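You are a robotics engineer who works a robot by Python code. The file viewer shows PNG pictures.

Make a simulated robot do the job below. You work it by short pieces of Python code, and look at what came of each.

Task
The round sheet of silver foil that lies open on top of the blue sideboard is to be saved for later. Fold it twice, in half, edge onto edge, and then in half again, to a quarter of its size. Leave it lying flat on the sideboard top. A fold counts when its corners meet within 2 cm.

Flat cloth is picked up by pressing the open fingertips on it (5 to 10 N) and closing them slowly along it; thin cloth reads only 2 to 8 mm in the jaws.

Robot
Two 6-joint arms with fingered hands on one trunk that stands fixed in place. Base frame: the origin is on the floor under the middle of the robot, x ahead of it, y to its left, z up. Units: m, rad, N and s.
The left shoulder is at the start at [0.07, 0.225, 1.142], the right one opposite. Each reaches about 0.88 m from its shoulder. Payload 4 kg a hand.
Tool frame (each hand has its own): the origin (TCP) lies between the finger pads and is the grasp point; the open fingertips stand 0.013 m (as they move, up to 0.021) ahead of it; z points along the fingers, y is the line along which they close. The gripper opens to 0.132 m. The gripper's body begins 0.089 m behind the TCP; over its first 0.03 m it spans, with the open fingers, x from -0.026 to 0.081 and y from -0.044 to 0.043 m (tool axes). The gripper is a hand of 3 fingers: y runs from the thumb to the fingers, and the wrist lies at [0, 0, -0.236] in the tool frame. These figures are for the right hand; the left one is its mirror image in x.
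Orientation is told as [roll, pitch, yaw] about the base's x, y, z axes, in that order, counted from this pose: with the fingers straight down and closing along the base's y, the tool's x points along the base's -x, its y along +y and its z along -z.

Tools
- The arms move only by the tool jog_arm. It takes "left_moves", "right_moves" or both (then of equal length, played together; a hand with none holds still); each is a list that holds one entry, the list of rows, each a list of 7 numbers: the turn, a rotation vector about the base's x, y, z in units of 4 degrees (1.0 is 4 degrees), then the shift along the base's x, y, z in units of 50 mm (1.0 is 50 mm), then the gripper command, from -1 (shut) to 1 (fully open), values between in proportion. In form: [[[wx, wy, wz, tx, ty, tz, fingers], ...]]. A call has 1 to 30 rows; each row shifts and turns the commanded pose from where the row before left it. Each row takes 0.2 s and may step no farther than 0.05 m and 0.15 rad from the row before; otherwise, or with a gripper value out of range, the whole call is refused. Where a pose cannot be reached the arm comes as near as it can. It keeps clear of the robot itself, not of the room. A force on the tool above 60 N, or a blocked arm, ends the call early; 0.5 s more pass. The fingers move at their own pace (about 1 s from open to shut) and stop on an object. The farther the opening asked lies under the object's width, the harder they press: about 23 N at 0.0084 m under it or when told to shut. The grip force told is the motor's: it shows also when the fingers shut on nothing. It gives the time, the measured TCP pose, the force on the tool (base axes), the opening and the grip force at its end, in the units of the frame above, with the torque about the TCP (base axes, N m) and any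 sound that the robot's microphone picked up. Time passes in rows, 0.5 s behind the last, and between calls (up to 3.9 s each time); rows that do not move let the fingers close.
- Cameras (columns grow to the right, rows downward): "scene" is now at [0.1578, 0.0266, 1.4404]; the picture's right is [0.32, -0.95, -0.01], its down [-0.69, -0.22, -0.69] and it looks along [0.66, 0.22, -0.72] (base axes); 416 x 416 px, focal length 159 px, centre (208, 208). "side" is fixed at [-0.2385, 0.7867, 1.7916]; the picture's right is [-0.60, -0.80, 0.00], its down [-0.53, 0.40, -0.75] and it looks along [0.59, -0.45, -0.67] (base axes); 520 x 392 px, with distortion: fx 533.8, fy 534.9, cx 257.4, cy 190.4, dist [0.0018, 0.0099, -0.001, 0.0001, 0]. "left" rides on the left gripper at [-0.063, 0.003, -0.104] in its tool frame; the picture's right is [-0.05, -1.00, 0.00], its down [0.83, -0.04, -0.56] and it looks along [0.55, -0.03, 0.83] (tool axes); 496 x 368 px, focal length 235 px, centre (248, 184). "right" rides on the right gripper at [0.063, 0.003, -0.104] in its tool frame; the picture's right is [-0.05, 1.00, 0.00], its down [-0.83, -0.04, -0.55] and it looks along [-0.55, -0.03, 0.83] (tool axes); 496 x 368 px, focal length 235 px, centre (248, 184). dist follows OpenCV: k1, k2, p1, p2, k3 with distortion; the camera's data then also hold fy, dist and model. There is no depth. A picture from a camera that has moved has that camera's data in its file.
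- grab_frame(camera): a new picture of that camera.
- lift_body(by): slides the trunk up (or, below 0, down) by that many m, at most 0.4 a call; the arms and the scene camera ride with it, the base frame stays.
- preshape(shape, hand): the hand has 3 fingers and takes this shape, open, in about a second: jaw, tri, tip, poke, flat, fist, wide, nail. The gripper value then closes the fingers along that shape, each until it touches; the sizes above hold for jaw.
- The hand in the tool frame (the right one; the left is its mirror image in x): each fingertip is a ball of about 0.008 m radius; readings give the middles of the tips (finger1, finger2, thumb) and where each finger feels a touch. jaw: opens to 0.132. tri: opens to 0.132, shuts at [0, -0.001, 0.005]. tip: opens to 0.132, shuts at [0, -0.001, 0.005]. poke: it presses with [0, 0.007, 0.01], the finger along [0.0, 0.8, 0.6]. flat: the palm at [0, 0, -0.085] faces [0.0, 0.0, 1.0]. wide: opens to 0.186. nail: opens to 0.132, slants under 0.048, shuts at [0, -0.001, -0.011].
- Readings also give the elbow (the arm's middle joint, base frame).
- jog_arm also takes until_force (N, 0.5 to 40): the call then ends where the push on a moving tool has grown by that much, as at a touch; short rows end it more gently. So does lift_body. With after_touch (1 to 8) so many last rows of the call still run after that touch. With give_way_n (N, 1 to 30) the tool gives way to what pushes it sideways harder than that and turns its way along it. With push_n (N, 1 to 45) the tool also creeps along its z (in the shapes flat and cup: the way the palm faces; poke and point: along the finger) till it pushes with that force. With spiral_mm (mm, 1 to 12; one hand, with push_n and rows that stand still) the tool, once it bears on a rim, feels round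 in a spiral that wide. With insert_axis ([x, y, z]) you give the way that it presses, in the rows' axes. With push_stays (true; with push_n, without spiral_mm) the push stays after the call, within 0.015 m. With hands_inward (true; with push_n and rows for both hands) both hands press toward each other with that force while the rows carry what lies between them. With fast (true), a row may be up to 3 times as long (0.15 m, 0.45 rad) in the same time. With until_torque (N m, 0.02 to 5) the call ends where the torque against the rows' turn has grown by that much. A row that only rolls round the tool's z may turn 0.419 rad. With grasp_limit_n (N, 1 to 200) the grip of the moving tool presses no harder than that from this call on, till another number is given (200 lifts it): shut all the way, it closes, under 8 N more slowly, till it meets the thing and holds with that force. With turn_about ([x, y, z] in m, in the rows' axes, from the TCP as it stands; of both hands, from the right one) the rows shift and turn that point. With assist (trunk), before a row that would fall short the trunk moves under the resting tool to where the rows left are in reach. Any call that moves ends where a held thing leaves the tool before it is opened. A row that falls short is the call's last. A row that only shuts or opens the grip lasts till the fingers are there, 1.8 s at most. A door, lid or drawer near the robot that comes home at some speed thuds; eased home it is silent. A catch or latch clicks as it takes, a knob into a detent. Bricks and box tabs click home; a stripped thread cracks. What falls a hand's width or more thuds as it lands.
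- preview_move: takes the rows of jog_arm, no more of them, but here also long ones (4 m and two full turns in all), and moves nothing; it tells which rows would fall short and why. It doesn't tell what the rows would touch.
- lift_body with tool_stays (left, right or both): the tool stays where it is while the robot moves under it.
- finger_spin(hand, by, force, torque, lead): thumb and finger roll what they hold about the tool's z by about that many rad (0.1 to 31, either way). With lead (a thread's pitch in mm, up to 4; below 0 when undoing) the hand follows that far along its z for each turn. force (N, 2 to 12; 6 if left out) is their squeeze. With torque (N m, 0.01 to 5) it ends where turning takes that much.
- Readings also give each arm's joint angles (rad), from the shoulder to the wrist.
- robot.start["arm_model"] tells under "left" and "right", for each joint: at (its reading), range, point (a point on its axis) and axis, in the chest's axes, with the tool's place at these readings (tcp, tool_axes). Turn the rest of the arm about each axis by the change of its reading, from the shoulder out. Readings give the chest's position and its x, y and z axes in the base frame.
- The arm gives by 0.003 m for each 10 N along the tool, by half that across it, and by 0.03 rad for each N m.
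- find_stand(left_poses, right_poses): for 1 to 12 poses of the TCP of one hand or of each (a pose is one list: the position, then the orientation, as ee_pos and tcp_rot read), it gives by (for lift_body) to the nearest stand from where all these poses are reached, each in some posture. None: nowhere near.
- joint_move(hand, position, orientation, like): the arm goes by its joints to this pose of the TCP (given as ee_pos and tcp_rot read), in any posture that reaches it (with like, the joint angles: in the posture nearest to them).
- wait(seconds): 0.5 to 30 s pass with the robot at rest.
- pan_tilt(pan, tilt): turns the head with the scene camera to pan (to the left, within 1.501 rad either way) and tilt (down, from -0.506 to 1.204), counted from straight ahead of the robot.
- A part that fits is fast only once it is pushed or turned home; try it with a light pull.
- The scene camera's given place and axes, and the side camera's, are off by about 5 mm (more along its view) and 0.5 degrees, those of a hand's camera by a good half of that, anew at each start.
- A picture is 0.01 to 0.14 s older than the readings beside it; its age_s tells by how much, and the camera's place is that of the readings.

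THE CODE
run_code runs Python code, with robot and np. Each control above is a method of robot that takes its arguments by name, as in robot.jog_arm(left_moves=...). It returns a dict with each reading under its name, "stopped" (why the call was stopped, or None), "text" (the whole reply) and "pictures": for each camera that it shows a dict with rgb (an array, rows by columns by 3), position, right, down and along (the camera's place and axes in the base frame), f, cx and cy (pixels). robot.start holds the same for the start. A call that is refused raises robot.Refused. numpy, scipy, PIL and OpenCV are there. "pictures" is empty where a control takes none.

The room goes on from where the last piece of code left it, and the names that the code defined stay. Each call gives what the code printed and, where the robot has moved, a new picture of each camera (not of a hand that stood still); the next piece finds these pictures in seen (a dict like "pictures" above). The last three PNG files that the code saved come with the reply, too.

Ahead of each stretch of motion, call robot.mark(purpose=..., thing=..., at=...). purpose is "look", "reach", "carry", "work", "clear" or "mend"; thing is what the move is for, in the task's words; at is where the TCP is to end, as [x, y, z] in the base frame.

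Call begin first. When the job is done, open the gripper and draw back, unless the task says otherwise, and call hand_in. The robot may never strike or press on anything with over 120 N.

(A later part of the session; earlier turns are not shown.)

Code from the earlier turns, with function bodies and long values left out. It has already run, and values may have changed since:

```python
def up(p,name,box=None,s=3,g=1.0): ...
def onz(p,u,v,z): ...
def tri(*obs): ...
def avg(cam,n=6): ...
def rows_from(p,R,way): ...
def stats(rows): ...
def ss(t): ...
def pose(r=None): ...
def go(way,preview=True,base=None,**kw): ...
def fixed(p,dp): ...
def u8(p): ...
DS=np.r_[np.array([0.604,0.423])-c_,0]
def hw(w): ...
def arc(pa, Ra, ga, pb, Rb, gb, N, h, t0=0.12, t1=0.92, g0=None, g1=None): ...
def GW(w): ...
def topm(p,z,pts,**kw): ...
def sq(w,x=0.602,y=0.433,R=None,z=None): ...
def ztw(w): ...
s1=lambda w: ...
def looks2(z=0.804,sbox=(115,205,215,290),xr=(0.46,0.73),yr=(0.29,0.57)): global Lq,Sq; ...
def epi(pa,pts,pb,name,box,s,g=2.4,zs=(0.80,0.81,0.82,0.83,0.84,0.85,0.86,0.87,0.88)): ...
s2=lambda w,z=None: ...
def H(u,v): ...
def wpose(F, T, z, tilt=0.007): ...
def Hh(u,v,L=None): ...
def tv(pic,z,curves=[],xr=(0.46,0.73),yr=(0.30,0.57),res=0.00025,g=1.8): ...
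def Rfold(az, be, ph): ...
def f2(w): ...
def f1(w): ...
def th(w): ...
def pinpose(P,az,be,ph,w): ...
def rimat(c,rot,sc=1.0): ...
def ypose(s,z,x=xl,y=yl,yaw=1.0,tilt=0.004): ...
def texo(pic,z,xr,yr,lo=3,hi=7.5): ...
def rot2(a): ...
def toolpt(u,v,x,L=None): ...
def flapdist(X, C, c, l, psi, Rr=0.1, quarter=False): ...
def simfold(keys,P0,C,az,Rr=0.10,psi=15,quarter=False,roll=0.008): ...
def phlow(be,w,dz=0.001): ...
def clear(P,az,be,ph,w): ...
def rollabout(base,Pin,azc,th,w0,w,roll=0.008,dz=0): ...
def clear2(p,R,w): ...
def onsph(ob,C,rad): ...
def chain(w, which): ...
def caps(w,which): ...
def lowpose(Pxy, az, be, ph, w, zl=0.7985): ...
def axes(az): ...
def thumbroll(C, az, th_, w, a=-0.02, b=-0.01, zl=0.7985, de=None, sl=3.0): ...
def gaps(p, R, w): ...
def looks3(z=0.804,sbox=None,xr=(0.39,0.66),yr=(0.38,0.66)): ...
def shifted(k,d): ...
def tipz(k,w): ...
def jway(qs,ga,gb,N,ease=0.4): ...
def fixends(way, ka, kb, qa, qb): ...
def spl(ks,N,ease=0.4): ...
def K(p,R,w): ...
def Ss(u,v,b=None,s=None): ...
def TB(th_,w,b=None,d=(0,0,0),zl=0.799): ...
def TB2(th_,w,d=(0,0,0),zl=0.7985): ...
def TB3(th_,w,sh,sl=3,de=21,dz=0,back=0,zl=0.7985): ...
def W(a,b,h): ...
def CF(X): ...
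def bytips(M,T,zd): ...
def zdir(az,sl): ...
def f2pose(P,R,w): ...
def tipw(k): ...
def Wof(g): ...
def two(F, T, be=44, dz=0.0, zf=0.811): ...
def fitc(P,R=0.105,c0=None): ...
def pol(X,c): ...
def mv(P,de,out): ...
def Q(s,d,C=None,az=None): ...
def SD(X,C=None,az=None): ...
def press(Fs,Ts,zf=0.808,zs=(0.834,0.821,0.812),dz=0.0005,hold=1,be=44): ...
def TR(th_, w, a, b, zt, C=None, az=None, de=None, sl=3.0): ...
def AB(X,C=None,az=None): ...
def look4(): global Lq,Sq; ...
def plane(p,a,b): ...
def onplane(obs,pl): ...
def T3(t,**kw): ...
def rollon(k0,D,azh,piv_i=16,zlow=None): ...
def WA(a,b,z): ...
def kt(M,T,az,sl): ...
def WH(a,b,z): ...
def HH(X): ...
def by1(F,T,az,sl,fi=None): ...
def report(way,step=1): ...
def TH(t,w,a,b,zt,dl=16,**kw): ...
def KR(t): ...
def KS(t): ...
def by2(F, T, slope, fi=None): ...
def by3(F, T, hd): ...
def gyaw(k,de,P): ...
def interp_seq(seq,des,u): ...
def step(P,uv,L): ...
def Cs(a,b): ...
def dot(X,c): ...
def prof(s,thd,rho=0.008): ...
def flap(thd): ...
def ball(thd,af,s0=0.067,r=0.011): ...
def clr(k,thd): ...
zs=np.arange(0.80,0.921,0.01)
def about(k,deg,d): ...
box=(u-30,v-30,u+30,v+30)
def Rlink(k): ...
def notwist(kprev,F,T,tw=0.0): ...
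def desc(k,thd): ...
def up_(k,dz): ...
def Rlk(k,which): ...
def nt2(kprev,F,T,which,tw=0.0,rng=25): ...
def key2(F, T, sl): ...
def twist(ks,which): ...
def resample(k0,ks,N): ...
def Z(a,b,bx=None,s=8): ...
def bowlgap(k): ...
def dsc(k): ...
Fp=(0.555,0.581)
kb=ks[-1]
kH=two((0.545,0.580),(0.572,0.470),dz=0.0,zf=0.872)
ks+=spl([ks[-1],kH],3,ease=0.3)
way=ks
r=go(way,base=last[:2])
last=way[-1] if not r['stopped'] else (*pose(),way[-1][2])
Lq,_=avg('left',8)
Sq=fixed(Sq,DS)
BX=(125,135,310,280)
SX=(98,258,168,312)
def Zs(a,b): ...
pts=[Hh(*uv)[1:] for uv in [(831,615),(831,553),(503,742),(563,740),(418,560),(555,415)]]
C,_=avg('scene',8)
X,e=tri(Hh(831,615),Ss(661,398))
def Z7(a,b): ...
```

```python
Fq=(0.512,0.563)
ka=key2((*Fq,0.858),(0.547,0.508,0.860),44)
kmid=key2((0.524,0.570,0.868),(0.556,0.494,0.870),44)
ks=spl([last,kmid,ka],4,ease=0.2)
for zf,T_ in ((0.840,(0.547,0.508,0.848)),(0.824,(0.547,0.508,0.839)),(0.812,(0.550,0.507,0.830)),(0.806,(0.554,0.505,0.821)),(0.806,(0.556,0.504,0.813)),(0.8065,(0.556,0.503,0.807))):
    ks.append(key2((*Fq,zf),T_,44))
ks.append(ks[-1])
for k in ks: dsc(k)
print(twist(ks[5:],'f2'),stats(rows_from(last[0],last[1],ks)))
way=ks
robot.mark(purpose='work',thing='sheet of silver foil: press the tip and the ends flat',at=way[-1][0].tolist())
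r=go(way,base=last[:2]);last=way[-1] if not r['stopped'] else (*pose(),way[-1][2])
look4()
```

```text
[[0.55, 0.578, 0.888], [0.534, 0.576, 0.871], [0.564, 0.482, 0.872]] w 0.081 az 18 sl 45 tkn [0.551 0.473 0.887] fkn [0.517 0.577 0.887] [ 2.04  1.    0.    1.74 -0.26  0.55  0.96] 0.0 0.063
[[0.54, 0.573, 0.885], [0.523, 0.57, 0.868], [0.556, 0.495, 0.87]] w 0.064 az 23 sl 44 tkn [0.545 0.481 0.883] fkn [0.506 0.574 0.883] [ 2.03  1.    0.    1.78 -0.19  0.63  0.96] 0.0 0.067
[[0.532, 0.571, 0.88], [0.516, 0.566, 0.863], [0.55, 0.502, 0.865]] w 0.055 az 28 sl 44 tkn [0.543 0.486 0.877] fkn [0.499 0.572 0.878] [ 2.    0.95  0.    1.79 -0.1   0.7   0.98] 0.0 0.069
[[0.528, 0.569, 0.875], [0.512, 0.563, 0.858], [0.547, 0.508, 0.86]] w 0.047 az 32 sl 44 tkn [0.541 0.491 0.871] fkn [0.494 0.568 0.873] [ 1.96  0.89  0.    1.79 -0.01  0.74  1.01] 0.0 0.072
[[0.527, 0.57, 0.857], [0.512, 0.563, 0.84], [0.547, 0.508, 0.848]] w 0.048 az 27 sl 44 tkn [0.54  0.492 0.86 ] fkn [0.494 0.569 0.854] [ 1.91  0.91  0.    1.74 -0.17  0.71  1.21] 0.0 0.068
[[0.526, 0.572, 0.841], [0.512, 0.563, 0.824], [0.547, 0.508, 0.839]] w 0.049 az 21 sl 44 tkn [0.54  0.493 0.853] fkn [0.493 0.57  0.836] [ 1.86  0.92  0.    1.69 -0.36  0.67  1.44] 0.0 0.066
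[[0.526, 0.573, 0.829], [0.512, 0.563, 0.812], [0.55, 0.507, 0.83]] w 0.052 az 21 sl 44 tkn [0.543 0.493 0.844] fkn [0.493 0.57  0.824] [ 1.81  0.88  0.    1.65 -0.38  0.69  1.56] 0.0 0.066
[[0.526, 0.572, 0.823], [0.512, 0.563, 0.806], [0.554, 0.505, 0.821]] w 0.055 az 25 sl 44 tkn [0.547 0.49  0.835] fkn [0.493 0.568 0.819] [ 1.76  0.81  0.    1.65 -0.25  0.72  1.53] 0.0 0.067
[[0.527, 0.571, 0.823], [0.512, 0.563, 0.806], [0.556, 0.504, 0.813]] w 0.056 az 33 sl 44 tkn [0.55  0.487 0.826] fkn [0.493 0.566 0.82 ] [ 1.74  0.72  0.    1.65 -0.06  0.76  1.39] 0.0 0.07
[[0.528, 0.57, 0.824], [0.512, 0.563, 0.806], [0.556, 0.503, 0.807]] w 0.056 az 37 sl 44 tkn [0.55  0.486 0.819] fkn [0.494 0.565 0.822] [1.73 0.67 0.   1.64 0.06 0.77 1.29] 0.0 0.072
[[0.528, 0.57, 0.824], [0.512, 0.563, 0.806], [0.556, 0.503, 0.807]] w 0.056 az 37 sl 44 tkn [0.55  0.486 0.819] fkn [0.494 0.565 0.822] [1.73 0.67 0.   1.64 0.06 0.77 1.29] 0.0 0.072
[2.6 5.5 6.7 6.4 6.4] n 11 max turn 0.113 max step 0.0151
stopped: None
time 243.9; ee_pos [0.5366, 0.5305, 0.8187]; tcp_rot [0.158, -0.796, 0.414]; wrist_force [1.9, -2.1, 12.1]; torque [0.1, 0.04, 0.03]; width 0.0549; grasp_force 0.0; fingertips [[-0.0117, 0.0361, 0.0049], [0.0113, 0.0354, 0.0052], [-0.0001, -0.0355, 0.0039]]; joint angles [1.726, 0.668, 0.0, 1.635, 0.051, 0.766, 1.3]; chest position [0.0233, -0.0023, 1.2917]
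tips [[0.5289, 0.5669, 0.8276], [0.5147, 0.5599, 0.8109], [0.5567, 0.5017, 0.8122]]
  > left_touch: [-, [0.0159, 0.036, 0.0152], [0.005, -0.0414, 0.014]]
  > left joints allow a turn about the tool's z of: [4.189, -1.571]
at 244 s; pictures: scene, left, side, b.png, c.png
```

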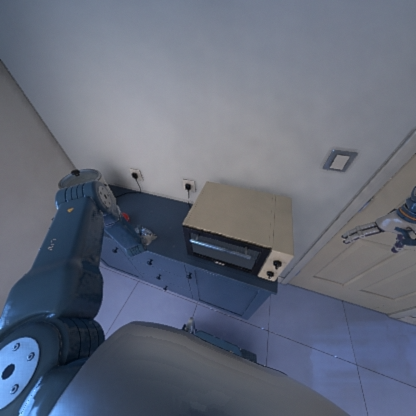

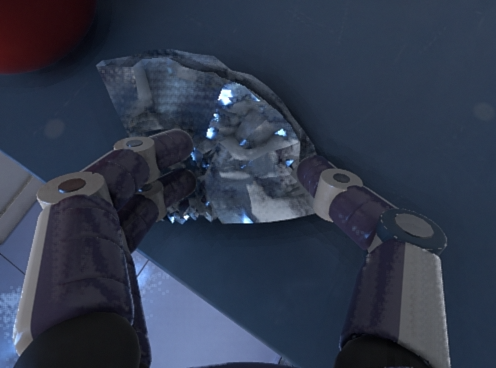

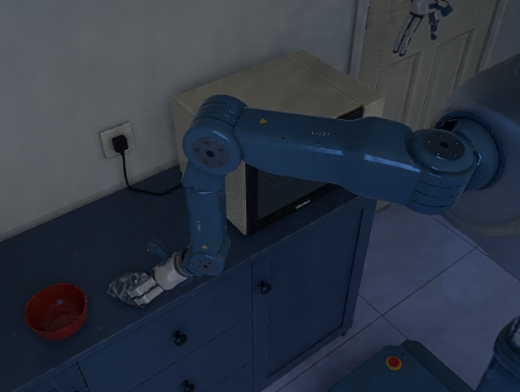

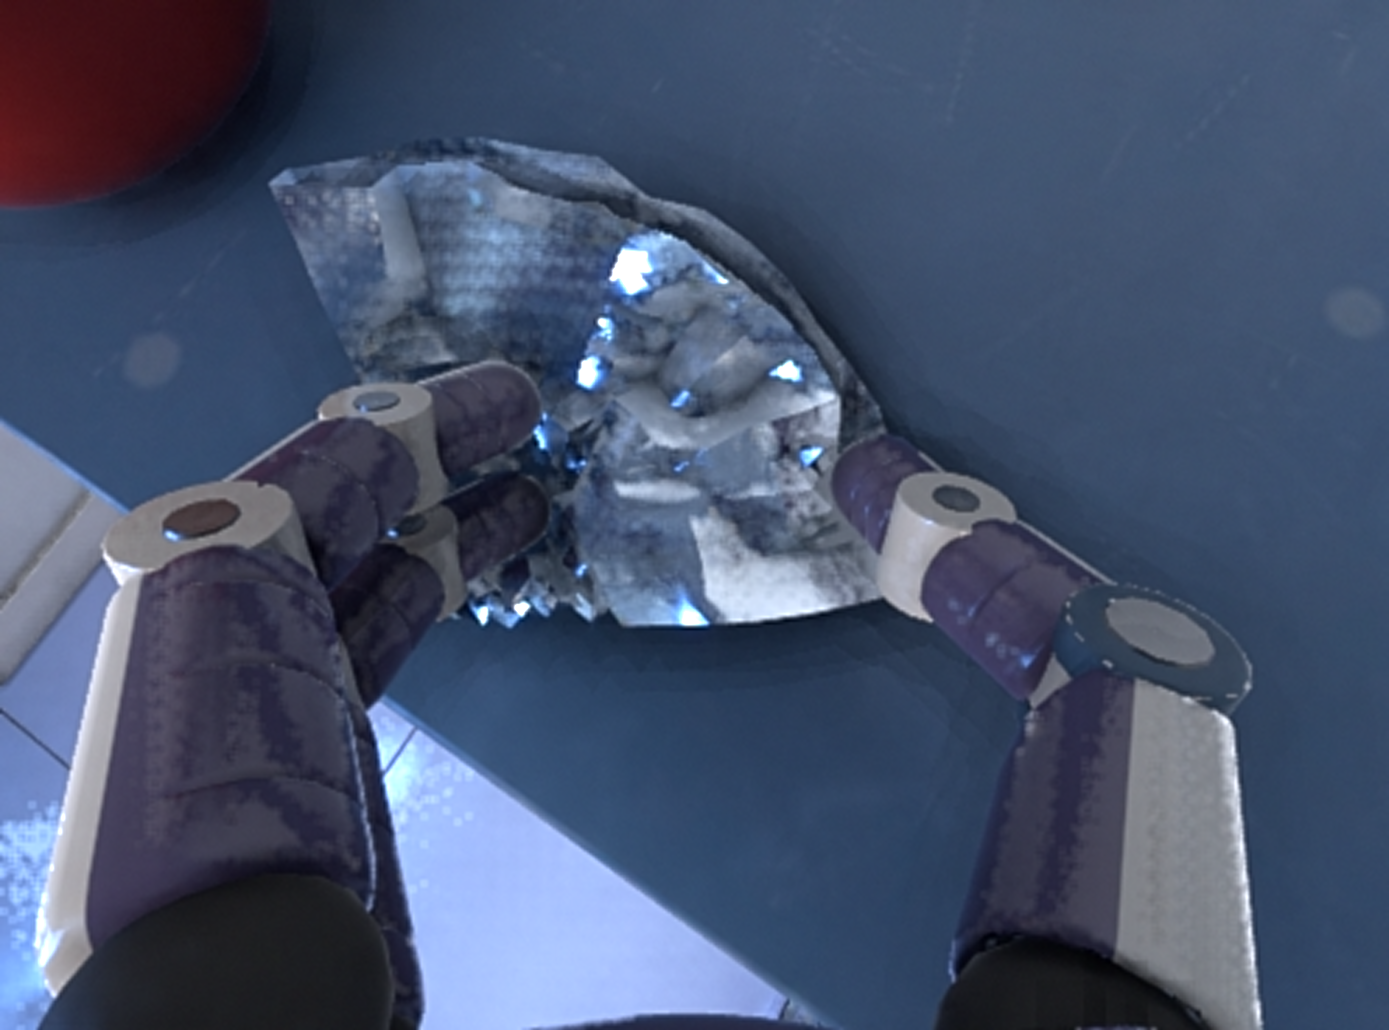

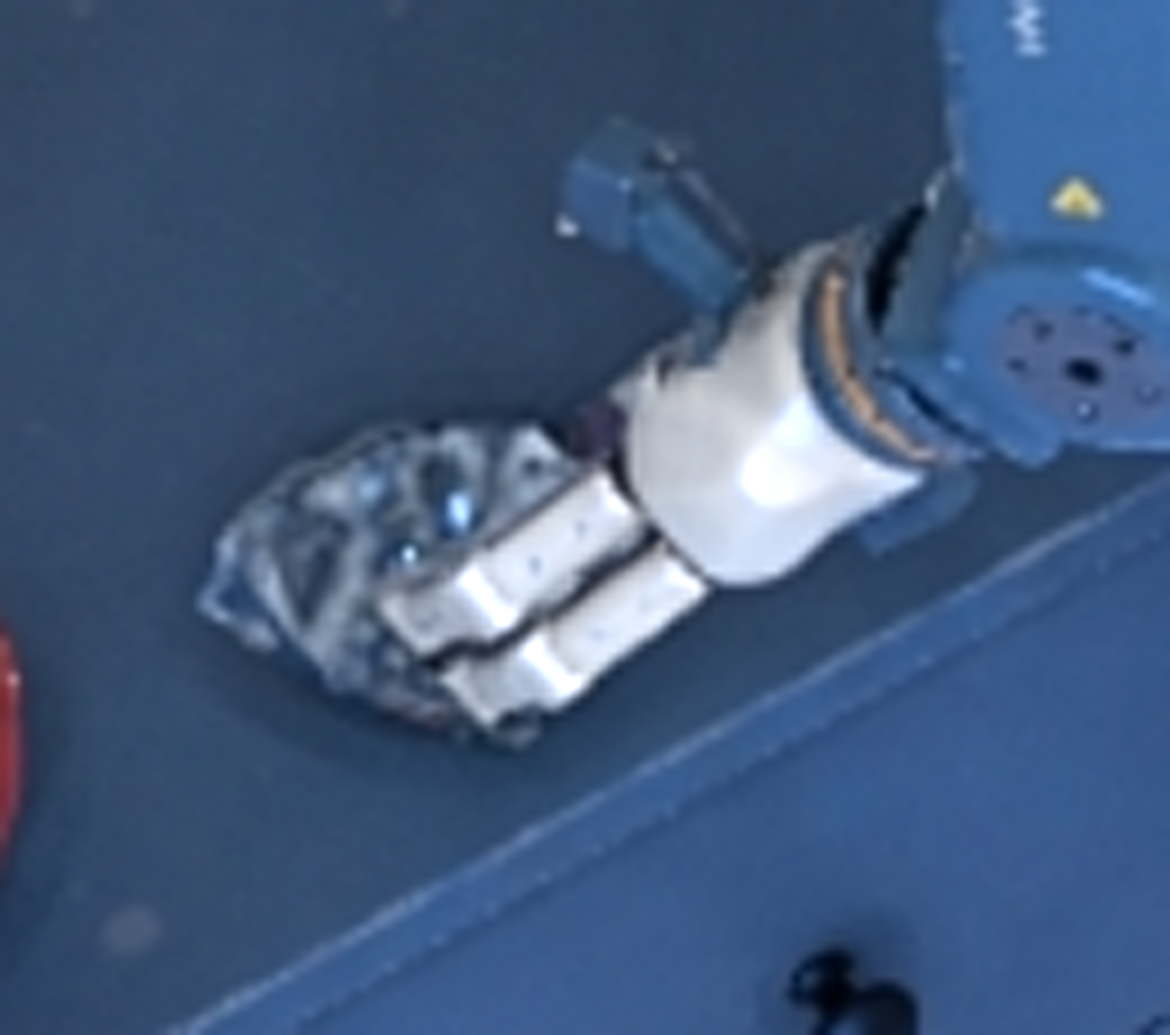

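```python
Lq,_=avg('left',8)
print(Lq['position'])
for nm,uv in [('crf',(270,184)),('cr',(360,380)),('brim',(480,138)),('brim',(700,205)),('brim',(882,415)),('rim',(600,205)),('rim',(838,398)),('rim',(835,450)),('edge',(620,625)),('edge',(750,625)),('edge',(880,598)),('tooth',(490,622))]:
    print(nm,uv,[onz(*Hh(*uv),z).round(4).tolist() for z in (0.808,0.82,0.835)])
X,e=tri(Hh(270,184),Ss(198,603));print('crease front',X.round(4),np.round(e,4))
pts=[Hh(*uv)[1:] for uv in [(270,184),(480,138),(600,158),(700,205),(838,398),(882,415)]]
epi(Lq,pts,Sq,'c.png',SX,18,zs=zs[:6])
BX=(200,110,350,240);up(Lq,'b.png',box=BX,s=8,g=1.9)
```

```text
[0.5157 0.5049 0.9352]
crf (270, 184) [[0.5505, 0.6572, 0.808], [0.5472, 0.6428, 0.82], [0.5431, 0.6248, 0.835]]
cr (360, 380) [[0.5225, 0.6064, 0.808], [0.5218, 0.5969, 0.82], [0.521, 0.5849, 0.835]]
brim (480, 138) [[0.5853, 0.6195, 0.808], [0.5787, 0.6087, 0.82], [0.5705, 0.5952, 0.835]]
brim (700, 205) [[0.595, 0.5647, 0.808], [0.5875, 0.559, 0.82], [0.5782, 0.552, 0.835]]
brim (882, 415) [[0.5718, 0.5068, 0.808], [0.5665, 0.5067, 0.82], [0.5599, 0.5064, 0.835]]
rim (600, 205) [[0.5841, 0.5844, 0.808], [0.5777, 0.5769, 0.82], [0.5696, 0.5675, 0.835]]
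rim (838, 398) [[0.5706, 0.5162, 0.808], [0.5654, 0.5151, 0.82], [0.5589, 0.5138, 0.835]]
rim (835, 450) [[0.5606, 0.5112, 0.808], [0.5564, 0.5106, 0.82], [0.5511, 0.5099, 0.835]]
edge (620, 625) [[0.5089, 0.529, 0.808], [0.5095, 0.5267, 0.82], [0.5103, 0.5239, 0.835]]
edge (750, 625) [[0.5221, 0.5077, 0.808], [0.5215, 0.5075, 0.82], [0.5207, 0.5071, 0.835]]
edge (880, 598) [[0.5394, 0.4895, 0.808], [0.5372, 0.491, 0.82], [0.5344, 0.4928, 0.835]]
tooth (490, 622) [[0.4957, 0.5512, 0.808], [0.4976, 0.5468, 0.82], [0.5, 0.5414, 0.835]]
crease front [0.5426 0.6141 0.8462] [0.0028 0.0028]
at 244 s; pictures: c.png, b.png
```

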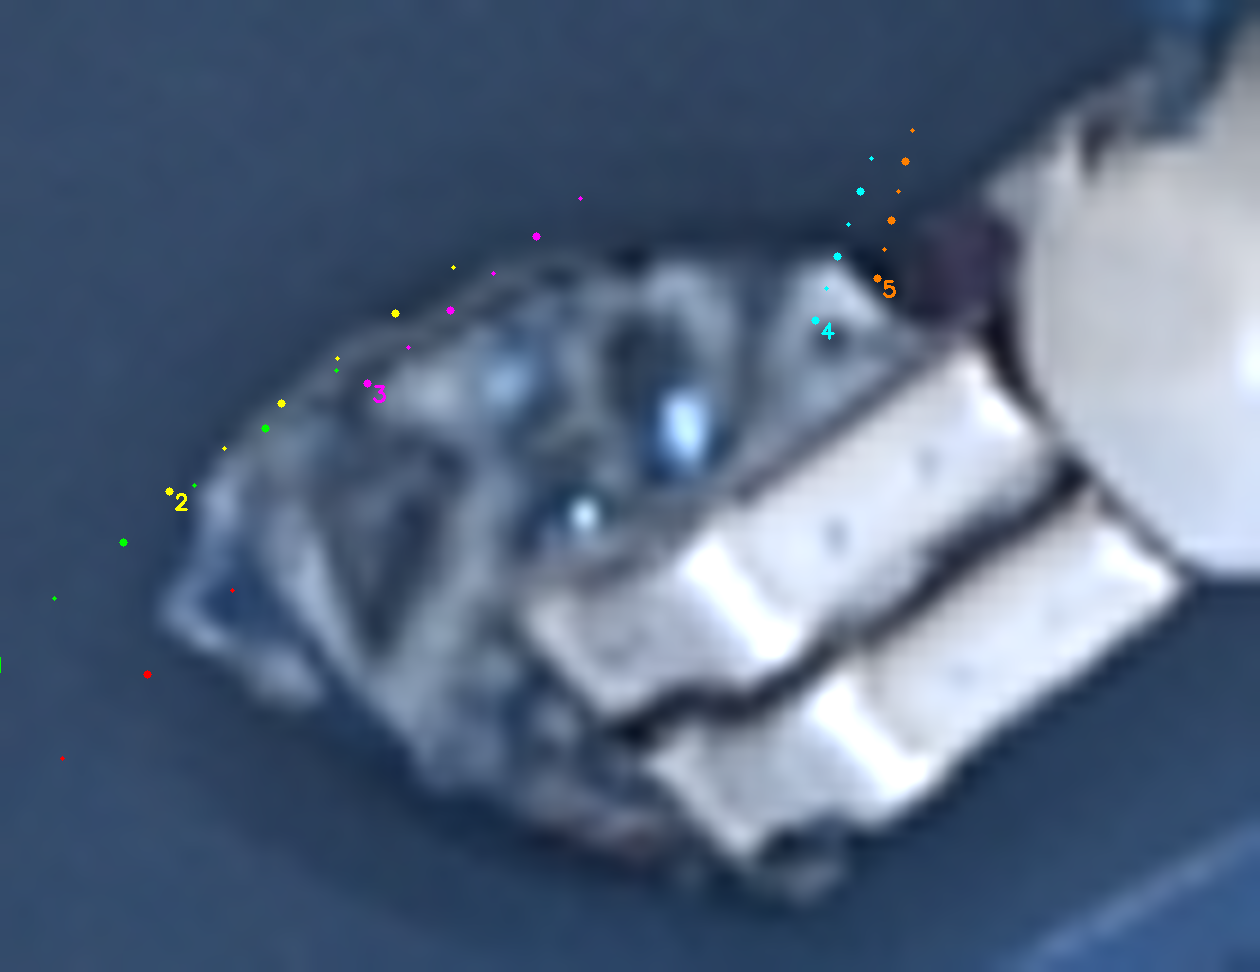

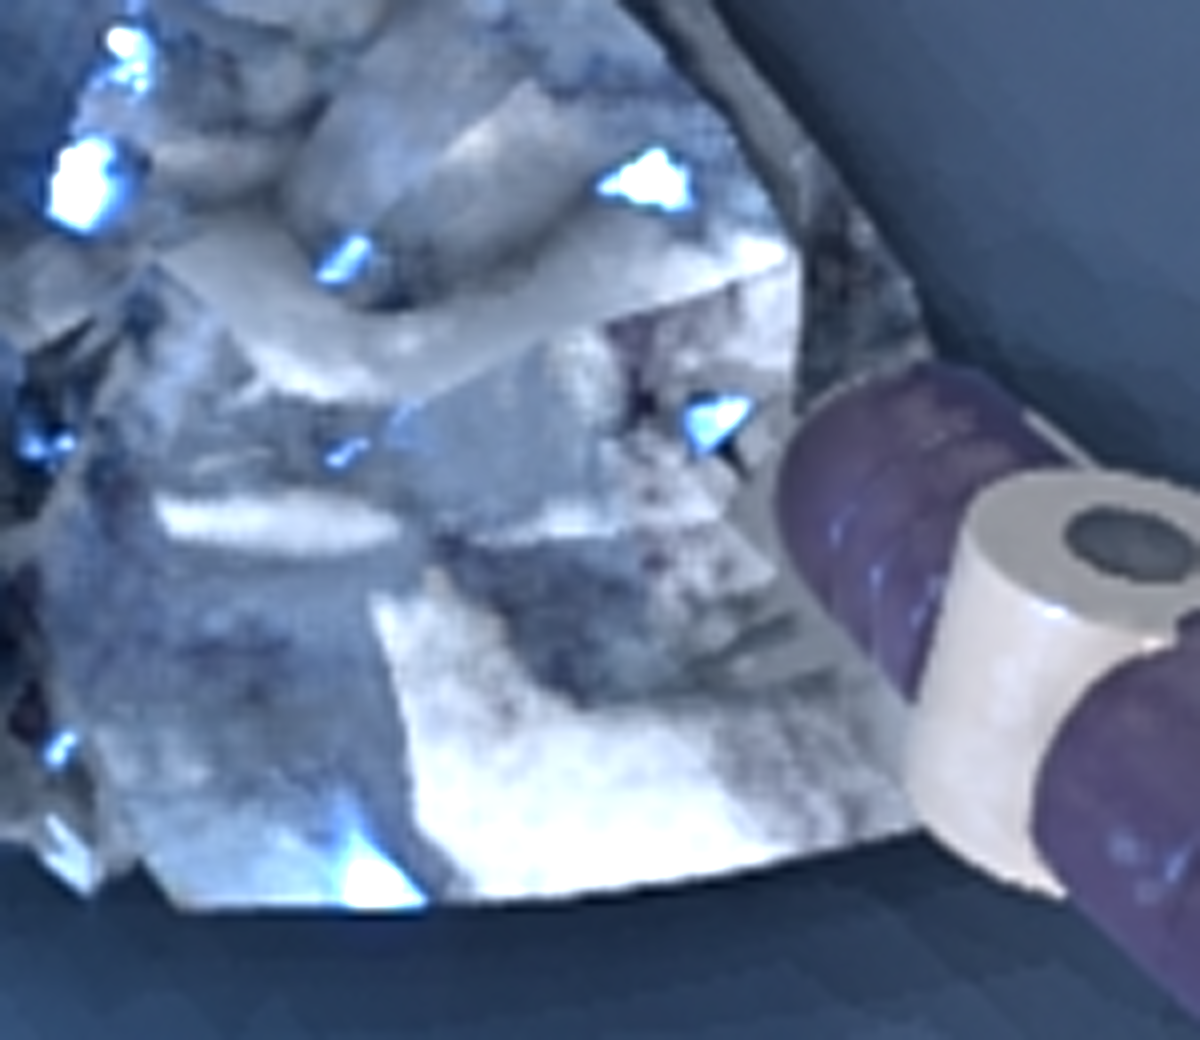

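```python
def sh(k,d): return (k[0]+np.array(d),k[1],k[2])
ks=[sh(last,(0.03*ss(i/4),-0.02*ss(i/4),0.0015)) for i in range(1,5)]
kb=ks[-1];ks+=[up_(kb,0.004),up_(kb,0.012),up_(kb,0.03),up_(kb,0.05)]
kH=two((0.578,0.580),(0.572,0.440),dz=0.0,zf=0.876)
ks+=spl([ks[-1],kH],7,ease=0.3)
for k in ks[3::2]: dsc(k)
print(stats(rows_from(last[0],last[1],ks)))
way=ks
robot.mark(purpose='work',thing='sheet of silver foil: slide it inward, then on to the crease',at=way[-1][0].tolist())
r=go(way,base=last[:2]);last=way[-1] if not r['stopped'] else (*pose(),way[-1][2])
look4()
```

```text
[[0.558, 0.55, 0.825], [0.542, 0.543, 0.808], [0.586, 0.483, 0.808]] w 0.056 az 37 sl 44 tkn [0.58  0.466 0.82 ] fkn [0.524 0.545 0.823] [1.71 0.57 0.   1.59 0.16 0.73 1.3 ] 0.0 0.087
[[0.558, 0.55, 0.837], [0.542, 0.543, 0.82], [0.586, 0.483, 0.82]] w 0.056 az 37 sl 44 tkn [0.58  0.466 0.832] fkn [0.524 0.545 0.835] [1.76 0.59 0.   1.63 0.16 0.73 1.26] 0.0 0.087
[[0.558, 0.55, 0.875], [0.542, 0.543, 0.858], [0.586, 0.483, 0.858]] w 0.056 az 37 sl 44 tkn [0.58  0.466 0.87 ] fkn [0.524 0.545 0.873] [1.9  0.66 0.   1.73 0.2  0.73 1.13] 0.0 0.089
[[0.563, 0.558, 0.88], [0.547, 0.553, 0.863], [0.587, 0.471, 0.863]] w 0.074 az 27 sl 45 tkn [0.576 0.459 0.877] fkn [0.53  0.554 0.879] [ 1.94  0.77  0.    1.73 -0.03  0.66  1.08] 0.0 0.083
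[[0.575, 0.567, 0.886], [0.558, 0.566, 0.869], [0.583, 0.456, 0.868]] w 0.095 az 15 sl 45 tkn [0.568 0.452 0.884] fkn [0.541 0.565 0.886] [ 1.99  0.9   0.    1.7  -0.34  0.52  1.09] 0.0 0.074
[[0.589, 0.575, 0.891], [0.572, 0.577, 0.874], [0.576, 0.444, 0.874]] w 0.115 az 3 sl 46 tkn [0.56  0.444 0.89 ] fkn [0.555 0.577 0.891] [ 2.02  0.98  0.    1.63 -0.77  0.38  1.28] 0.0 0.064
n 15 max turn 0.103 max step 0.0200
stopped: None
time 247.5; ee_pos [0.5759, 0.5092, 0.8822]; tcp_rot [0.077, -0.761, -0.16]; wrist_force [-0.4, 0.1, 0.3]; torque [0.04, 0.01, 0.01]; width 0.1217; grasp_force 0.1; fingertips [[-0.0126, 0.069, 0.0048], [0.0119, 0.0688, 0.0046], [-0.0003, -0.0715, 0.005]]; joint angles [2.012, 0.988, 0.0, 1.576, -1.077, 0.344, 1.536]; chest position [0.0254, -0.0004, 1.2919]
tips [[0.5956, 0.5761, 0.8913], [0.5779, 0.5787, 0.8745], [0.572, 0.438, 0.8748]]
  > left joints allow a turn about the tool's z of: [4.712, -1.222]
at 248 s; pictures: scene, left, side, b.png, c.png
```

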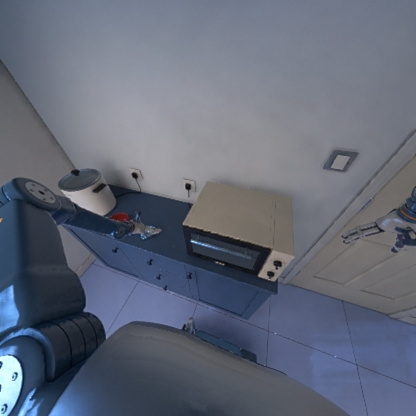

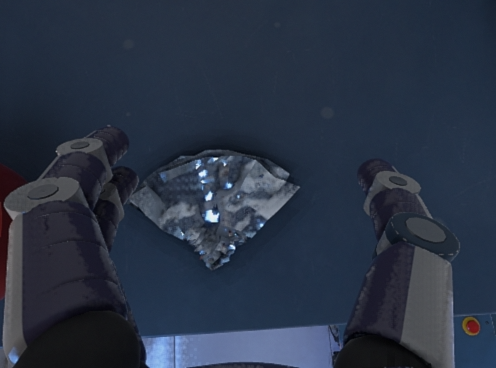

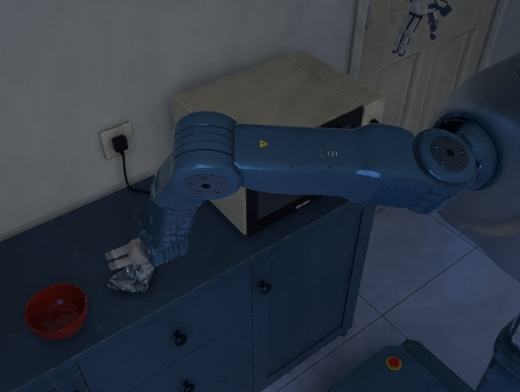

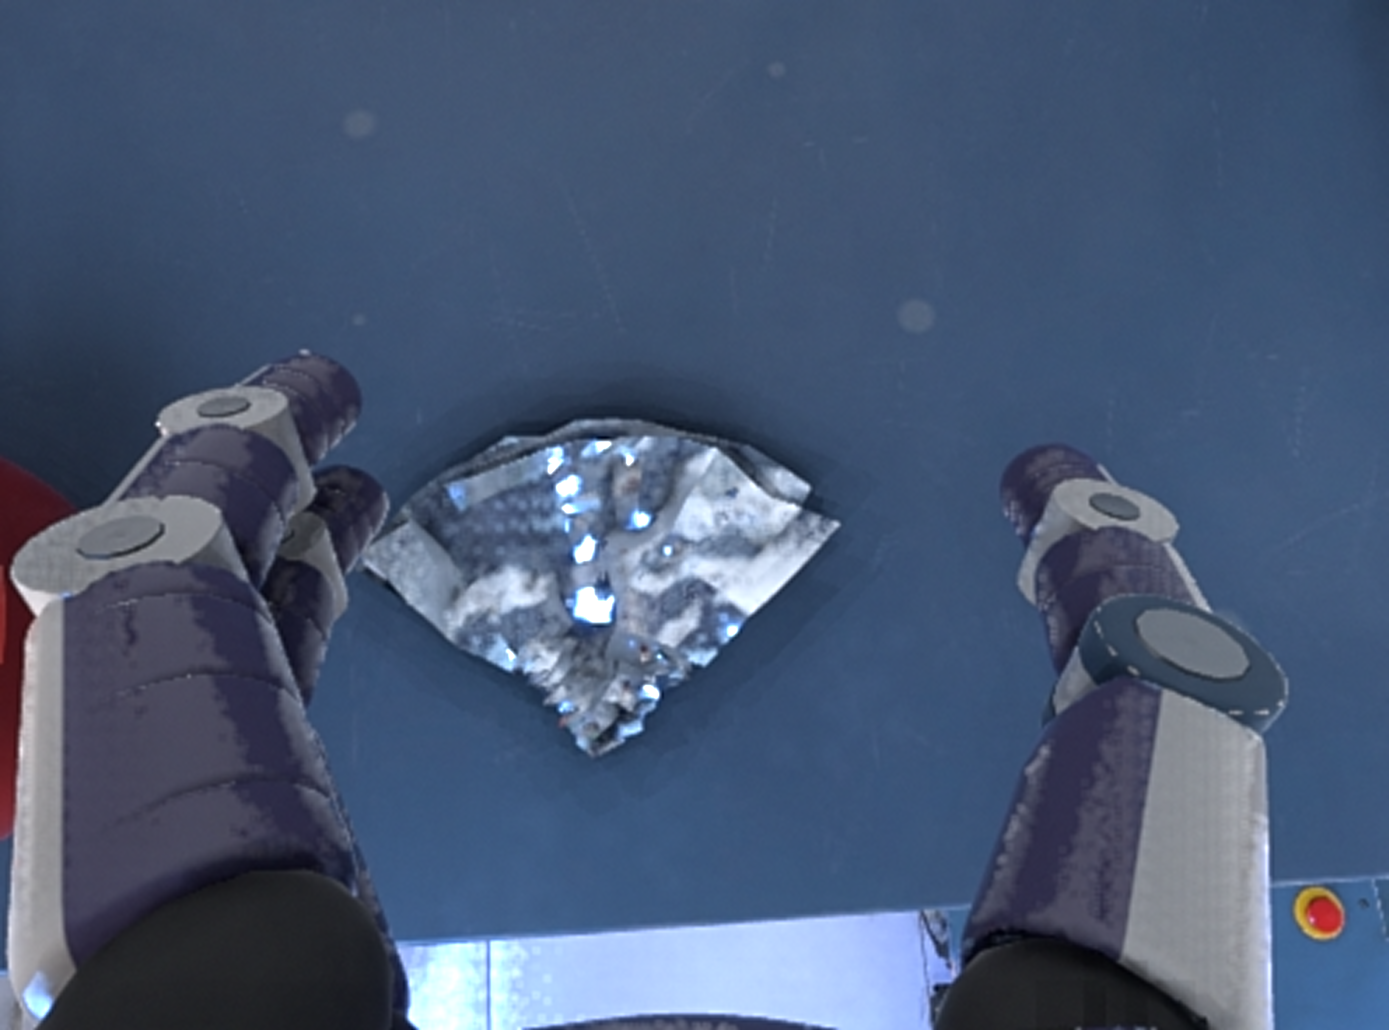

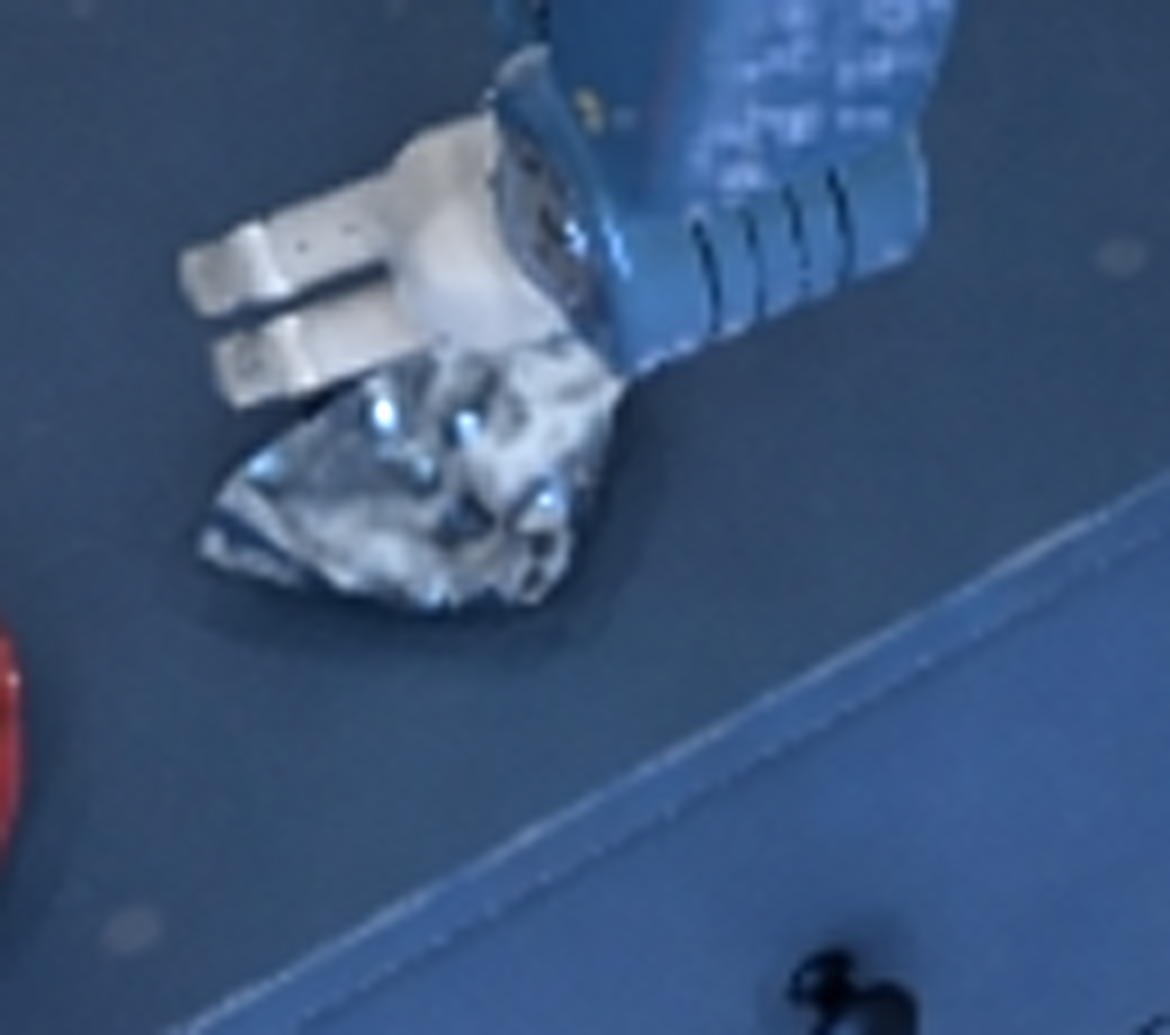

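```python
Lq,_=avg('left',8);Sq,_=avg('side',10);Sq=fixed(Sq,DS)
print(Lq['position'])
BX=(122,138,307,278);up(Lq,'b.png',box=BX,s=7,g=1.8)
SX=(100,252,166,300)
def Zs(a,b): return (Sq,(a+.5)/19+SX[0]-.5,(b+.5)/19+SX[1]-.5)
P_=[(841,523),(810,487),(595,756),(362,565),(720,447),(600,420)]
pts=[Hh(*uv)[1:] for uv in P_]
epi(Lq,pts,Sq,'c.png',SX,19,zs=zs[:6])
C,_=avg('scene',8);epi(Lq,pts,C,'d.png',box,16,g=1.6,zs=zs[:6])
for uv in P_:
    print(uv,[onz(*Hh(*uv),z).round(4).tolist() for z in (0.808,0.82,0.835)])
```

```text
[0.551  0.5077 1.0005]
(841, 523) [[0.5799, 0.4664, 0.808], [0.5781, 0.469, 0.82], [0.5758, 0.4722, 0.835]]
(810, 487) [[0.5914, 0.4744, 0.808], [0.5889, 0.4765, 0.82], [0.5857, 0.4791, 0.835]]
(595, 756) [[0.5192, 0.542, 0.808], [0.5211, 0.5398, 0.82], [0.5236, 0.5372, 0.835]]
(362, 565) [[0.5777, 0.6087, 0.808], [0.5761, 0.6024, 0.82], [0.574, 0.5945, 0.835]]
(720, 447) [[0.6058, 0.5002, 0.808], [0.6023, 0.5007, 0.82], [0.5981, 0.5013, 0.835]]
(600, 420) [[0.6171, 0.5361, 0.808], [0.6129, 0.5344, 0.82], [0.6078, 0.5322, 0.835]]
at 248 s; pictures: b.png, c.png, d.png
```

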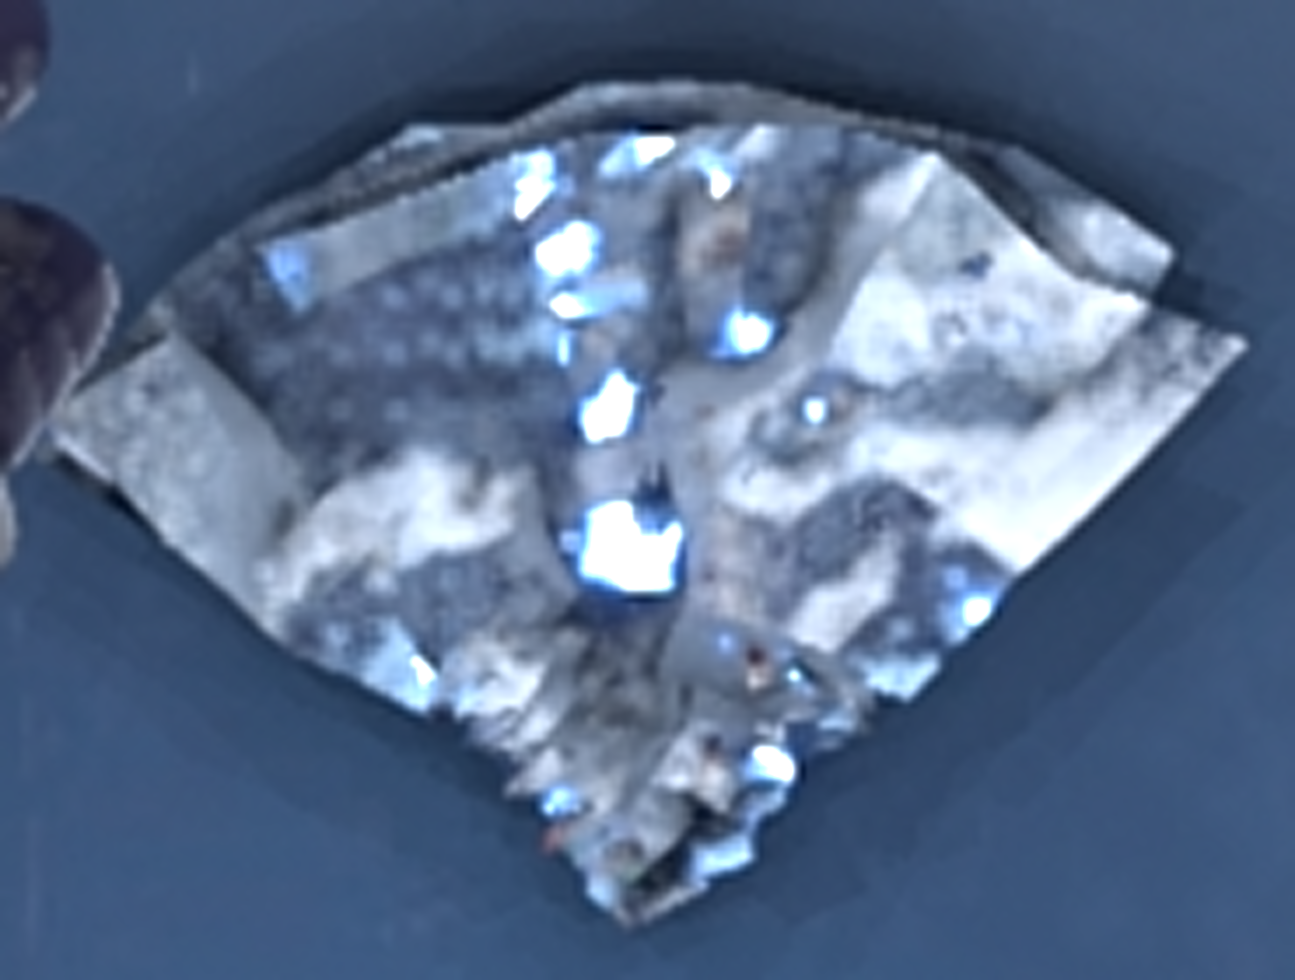

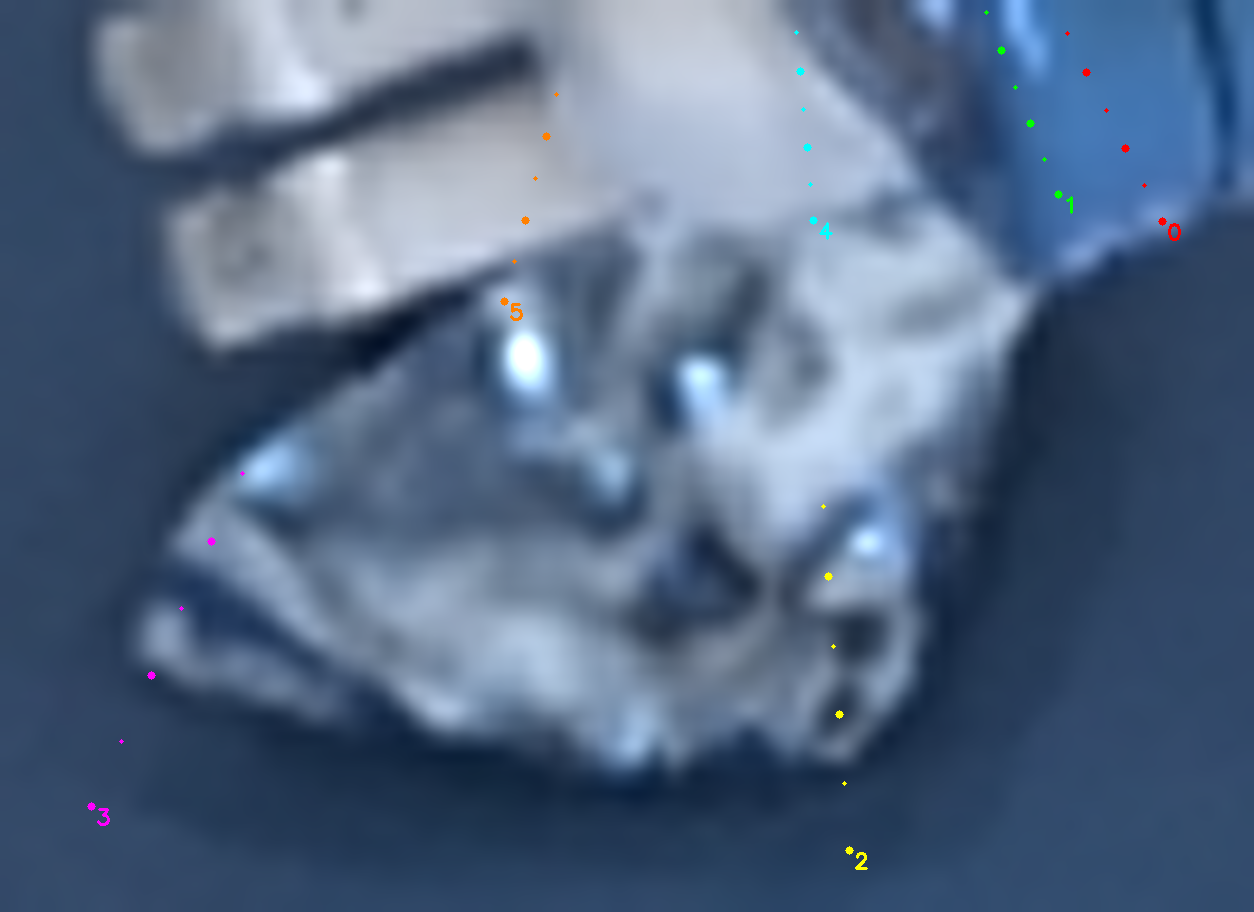

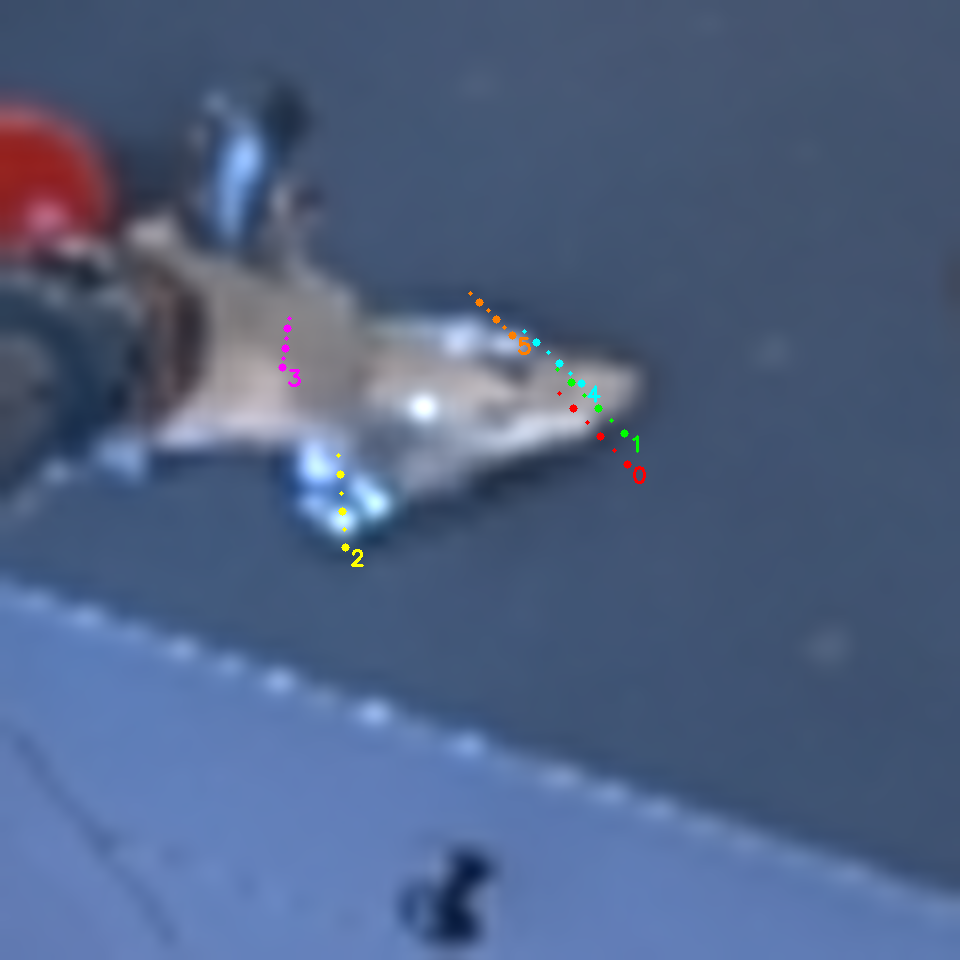

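```python
ks=spl([last,key2((0.574,0.583,0.868),(0.575,0.468,0.868),44),key2((0.572,0.584,0.852),(0.576,0.486,0.854),44)],4,ease=0.2)
for F_,T_ in (((0.572,0.584,0.838),(0.576,0.486,0.843)),((0.572,0.585,0.824),(0.577,0.486,0.834)),((0.572,0.587,0.812),(0.579,0.487,0.826)),((0.572,0.588,0.8065),(0.582,0.488,0.819)),((0.572,0.588,0.806),(0.584,0.488,0.812)),((0.572,0.588,0.8055),(0.584,0.488,0.806))):
    ks.append(key2(F_,T_,44))
ks.append(ks[-1])
for k in ks[3:]: dsc(k)
print(twist(ks[5:],'f2'),stats(rows_from(last[0],last[1],ks)))
way=ks
robot.mark(purpose='work',thing='sheet of silver foil: press the crease and the ends flat',at=way[-1][0].tolist())
r=go(way,base=last[:2]);last=way[-1] if not r['stopped'] else (*pose(),way[-1][2])
look4()
```

```text
[[0.589, 0.582, 0.869], [0.572, 0.584, 0.852], [0.576, 0.486, 0.854]] w 0.08 az 2 sl 44 tkn [0.56  0.481 0.869] fkn [0.556 0.59  0.868] [ 1.89  0.95  0.    1.51 -1.    0.46  1.56] 0.0 0.048
[[0.589, 0.583, 0.855], [0.572, 0.584, 0.838], [0.576, 0.486, 0.843]] w 0.08 az 0 sl 44 tkn [0.56  0.482 0.858] fkn [0.556 0.59  0.854] [ 1.83  0.92  0.    1.46 -1.07  0.5   1.69] 0.0 0.047
[[0.589, 0.585, 0.841], [0.572, 0.585, 0.824], [0.577, 0.486, 0.834]] w 0.082 az -2 sl 44 tkn [0.561 0.482 0.849] fkn [0.556 0.592 0.84 ] [ 1.76  0.89  0.    1.4  -1.16  0.55  1.86] 0.0 0.045
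[[0.589, 0.588, 0.829], [0.572, 0.587, 0.812], [0.579, 0.487, 0.826]] w 0.084 az -3 sl 44 tkn [0.563 0.484 0.841] fkn [0.556 0.593 0.828] [ 1.71  0.86  0.    1.35 -1.19  0.58  1.98] 0.0 0.041
[[0.589, 0.589, 0.824], [0.572, 0.588, 0.806], [0.582, 0.488, 0.819]] w 0.084 az 0 sl 44 tkn [0.566 0.485 0.834] fkn [0.555 0.594 0.822] [ 1.68  0.84  0.    1.34 -1.1   0.58  1.93] 0.0 0.042
[[0.589, 0.588, 0.823], [0.572, 0.588, 0.806], [0.584, 0.488, 0.812]] w 0.083 az 4 sl 44 tkn [0.569 0.483 0.827] fkn [0.555 0.592 0.822] [ 1.68  0.81  0.    1.37 -0.92  0.58  1.75] 0.0 0.045
[[0.589, 0.587, 0.823], [0.572, 0.588, 0.805], [0.584, 0.488, 0.806]] w 0.083 az 7 sl 44 tkn [0.569 0.482 0.821] fkn [0.555 0.592 0.822] [ 1.67  0.79  0.    1.39 -0.81  0.59  1.63] 0.0 0.047
[[0.589, 0.587, 0.823], [0.572, 0.588, 0.805], [0.584, 0.488, 0.806]] w 0.083 az 7 sl 44 tkn [0.569 0.482 0.821] fkn [0.555 0.592 0.822] [ 1.67  0.79  0.    1.39 -0.81  0.59  1.63] 0.0 0.047
[1.9 3.6 4.6 4.5 4.5] n 11 max turn 0.068 max step 0.0125
stopped: None
time 250.2; ee_pos [0.5796, 0.5354, 0.8172]; tcp_rot [0.119, -0.8, -0.046]; wrist_force [-0.5, -0.8, 11.3]; torque [-0.24, -0.02, 0.02]; width 0.0828; grasp_force 0.1; fingertips [[-0.0112, 0.0497, 0.0052], [0.0124, 0.049, 0.0055], [0.0007, -0.0508, 0.0039]]; joint angles [1.674, 0.791, 0.0, 1.382, -0.831, 0.585, 1.655]; chest position [0.0227, -0.0018, 1.2913]
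tips [[0.5892, 0.585, 0.8257], [0.573, 0.5851, 0.8086], [0.5839, 0.4852, 0.8098]]
  > left_touch: [-, [0.0155, 0.0519, 0.0136], [0.0052, -0.0559, 0.0132]]
  > left joints allow a turn about the tool's z of: [4.712, -1.222]
at 250 s; pictures: scene, left, side, b.png, c.png
```

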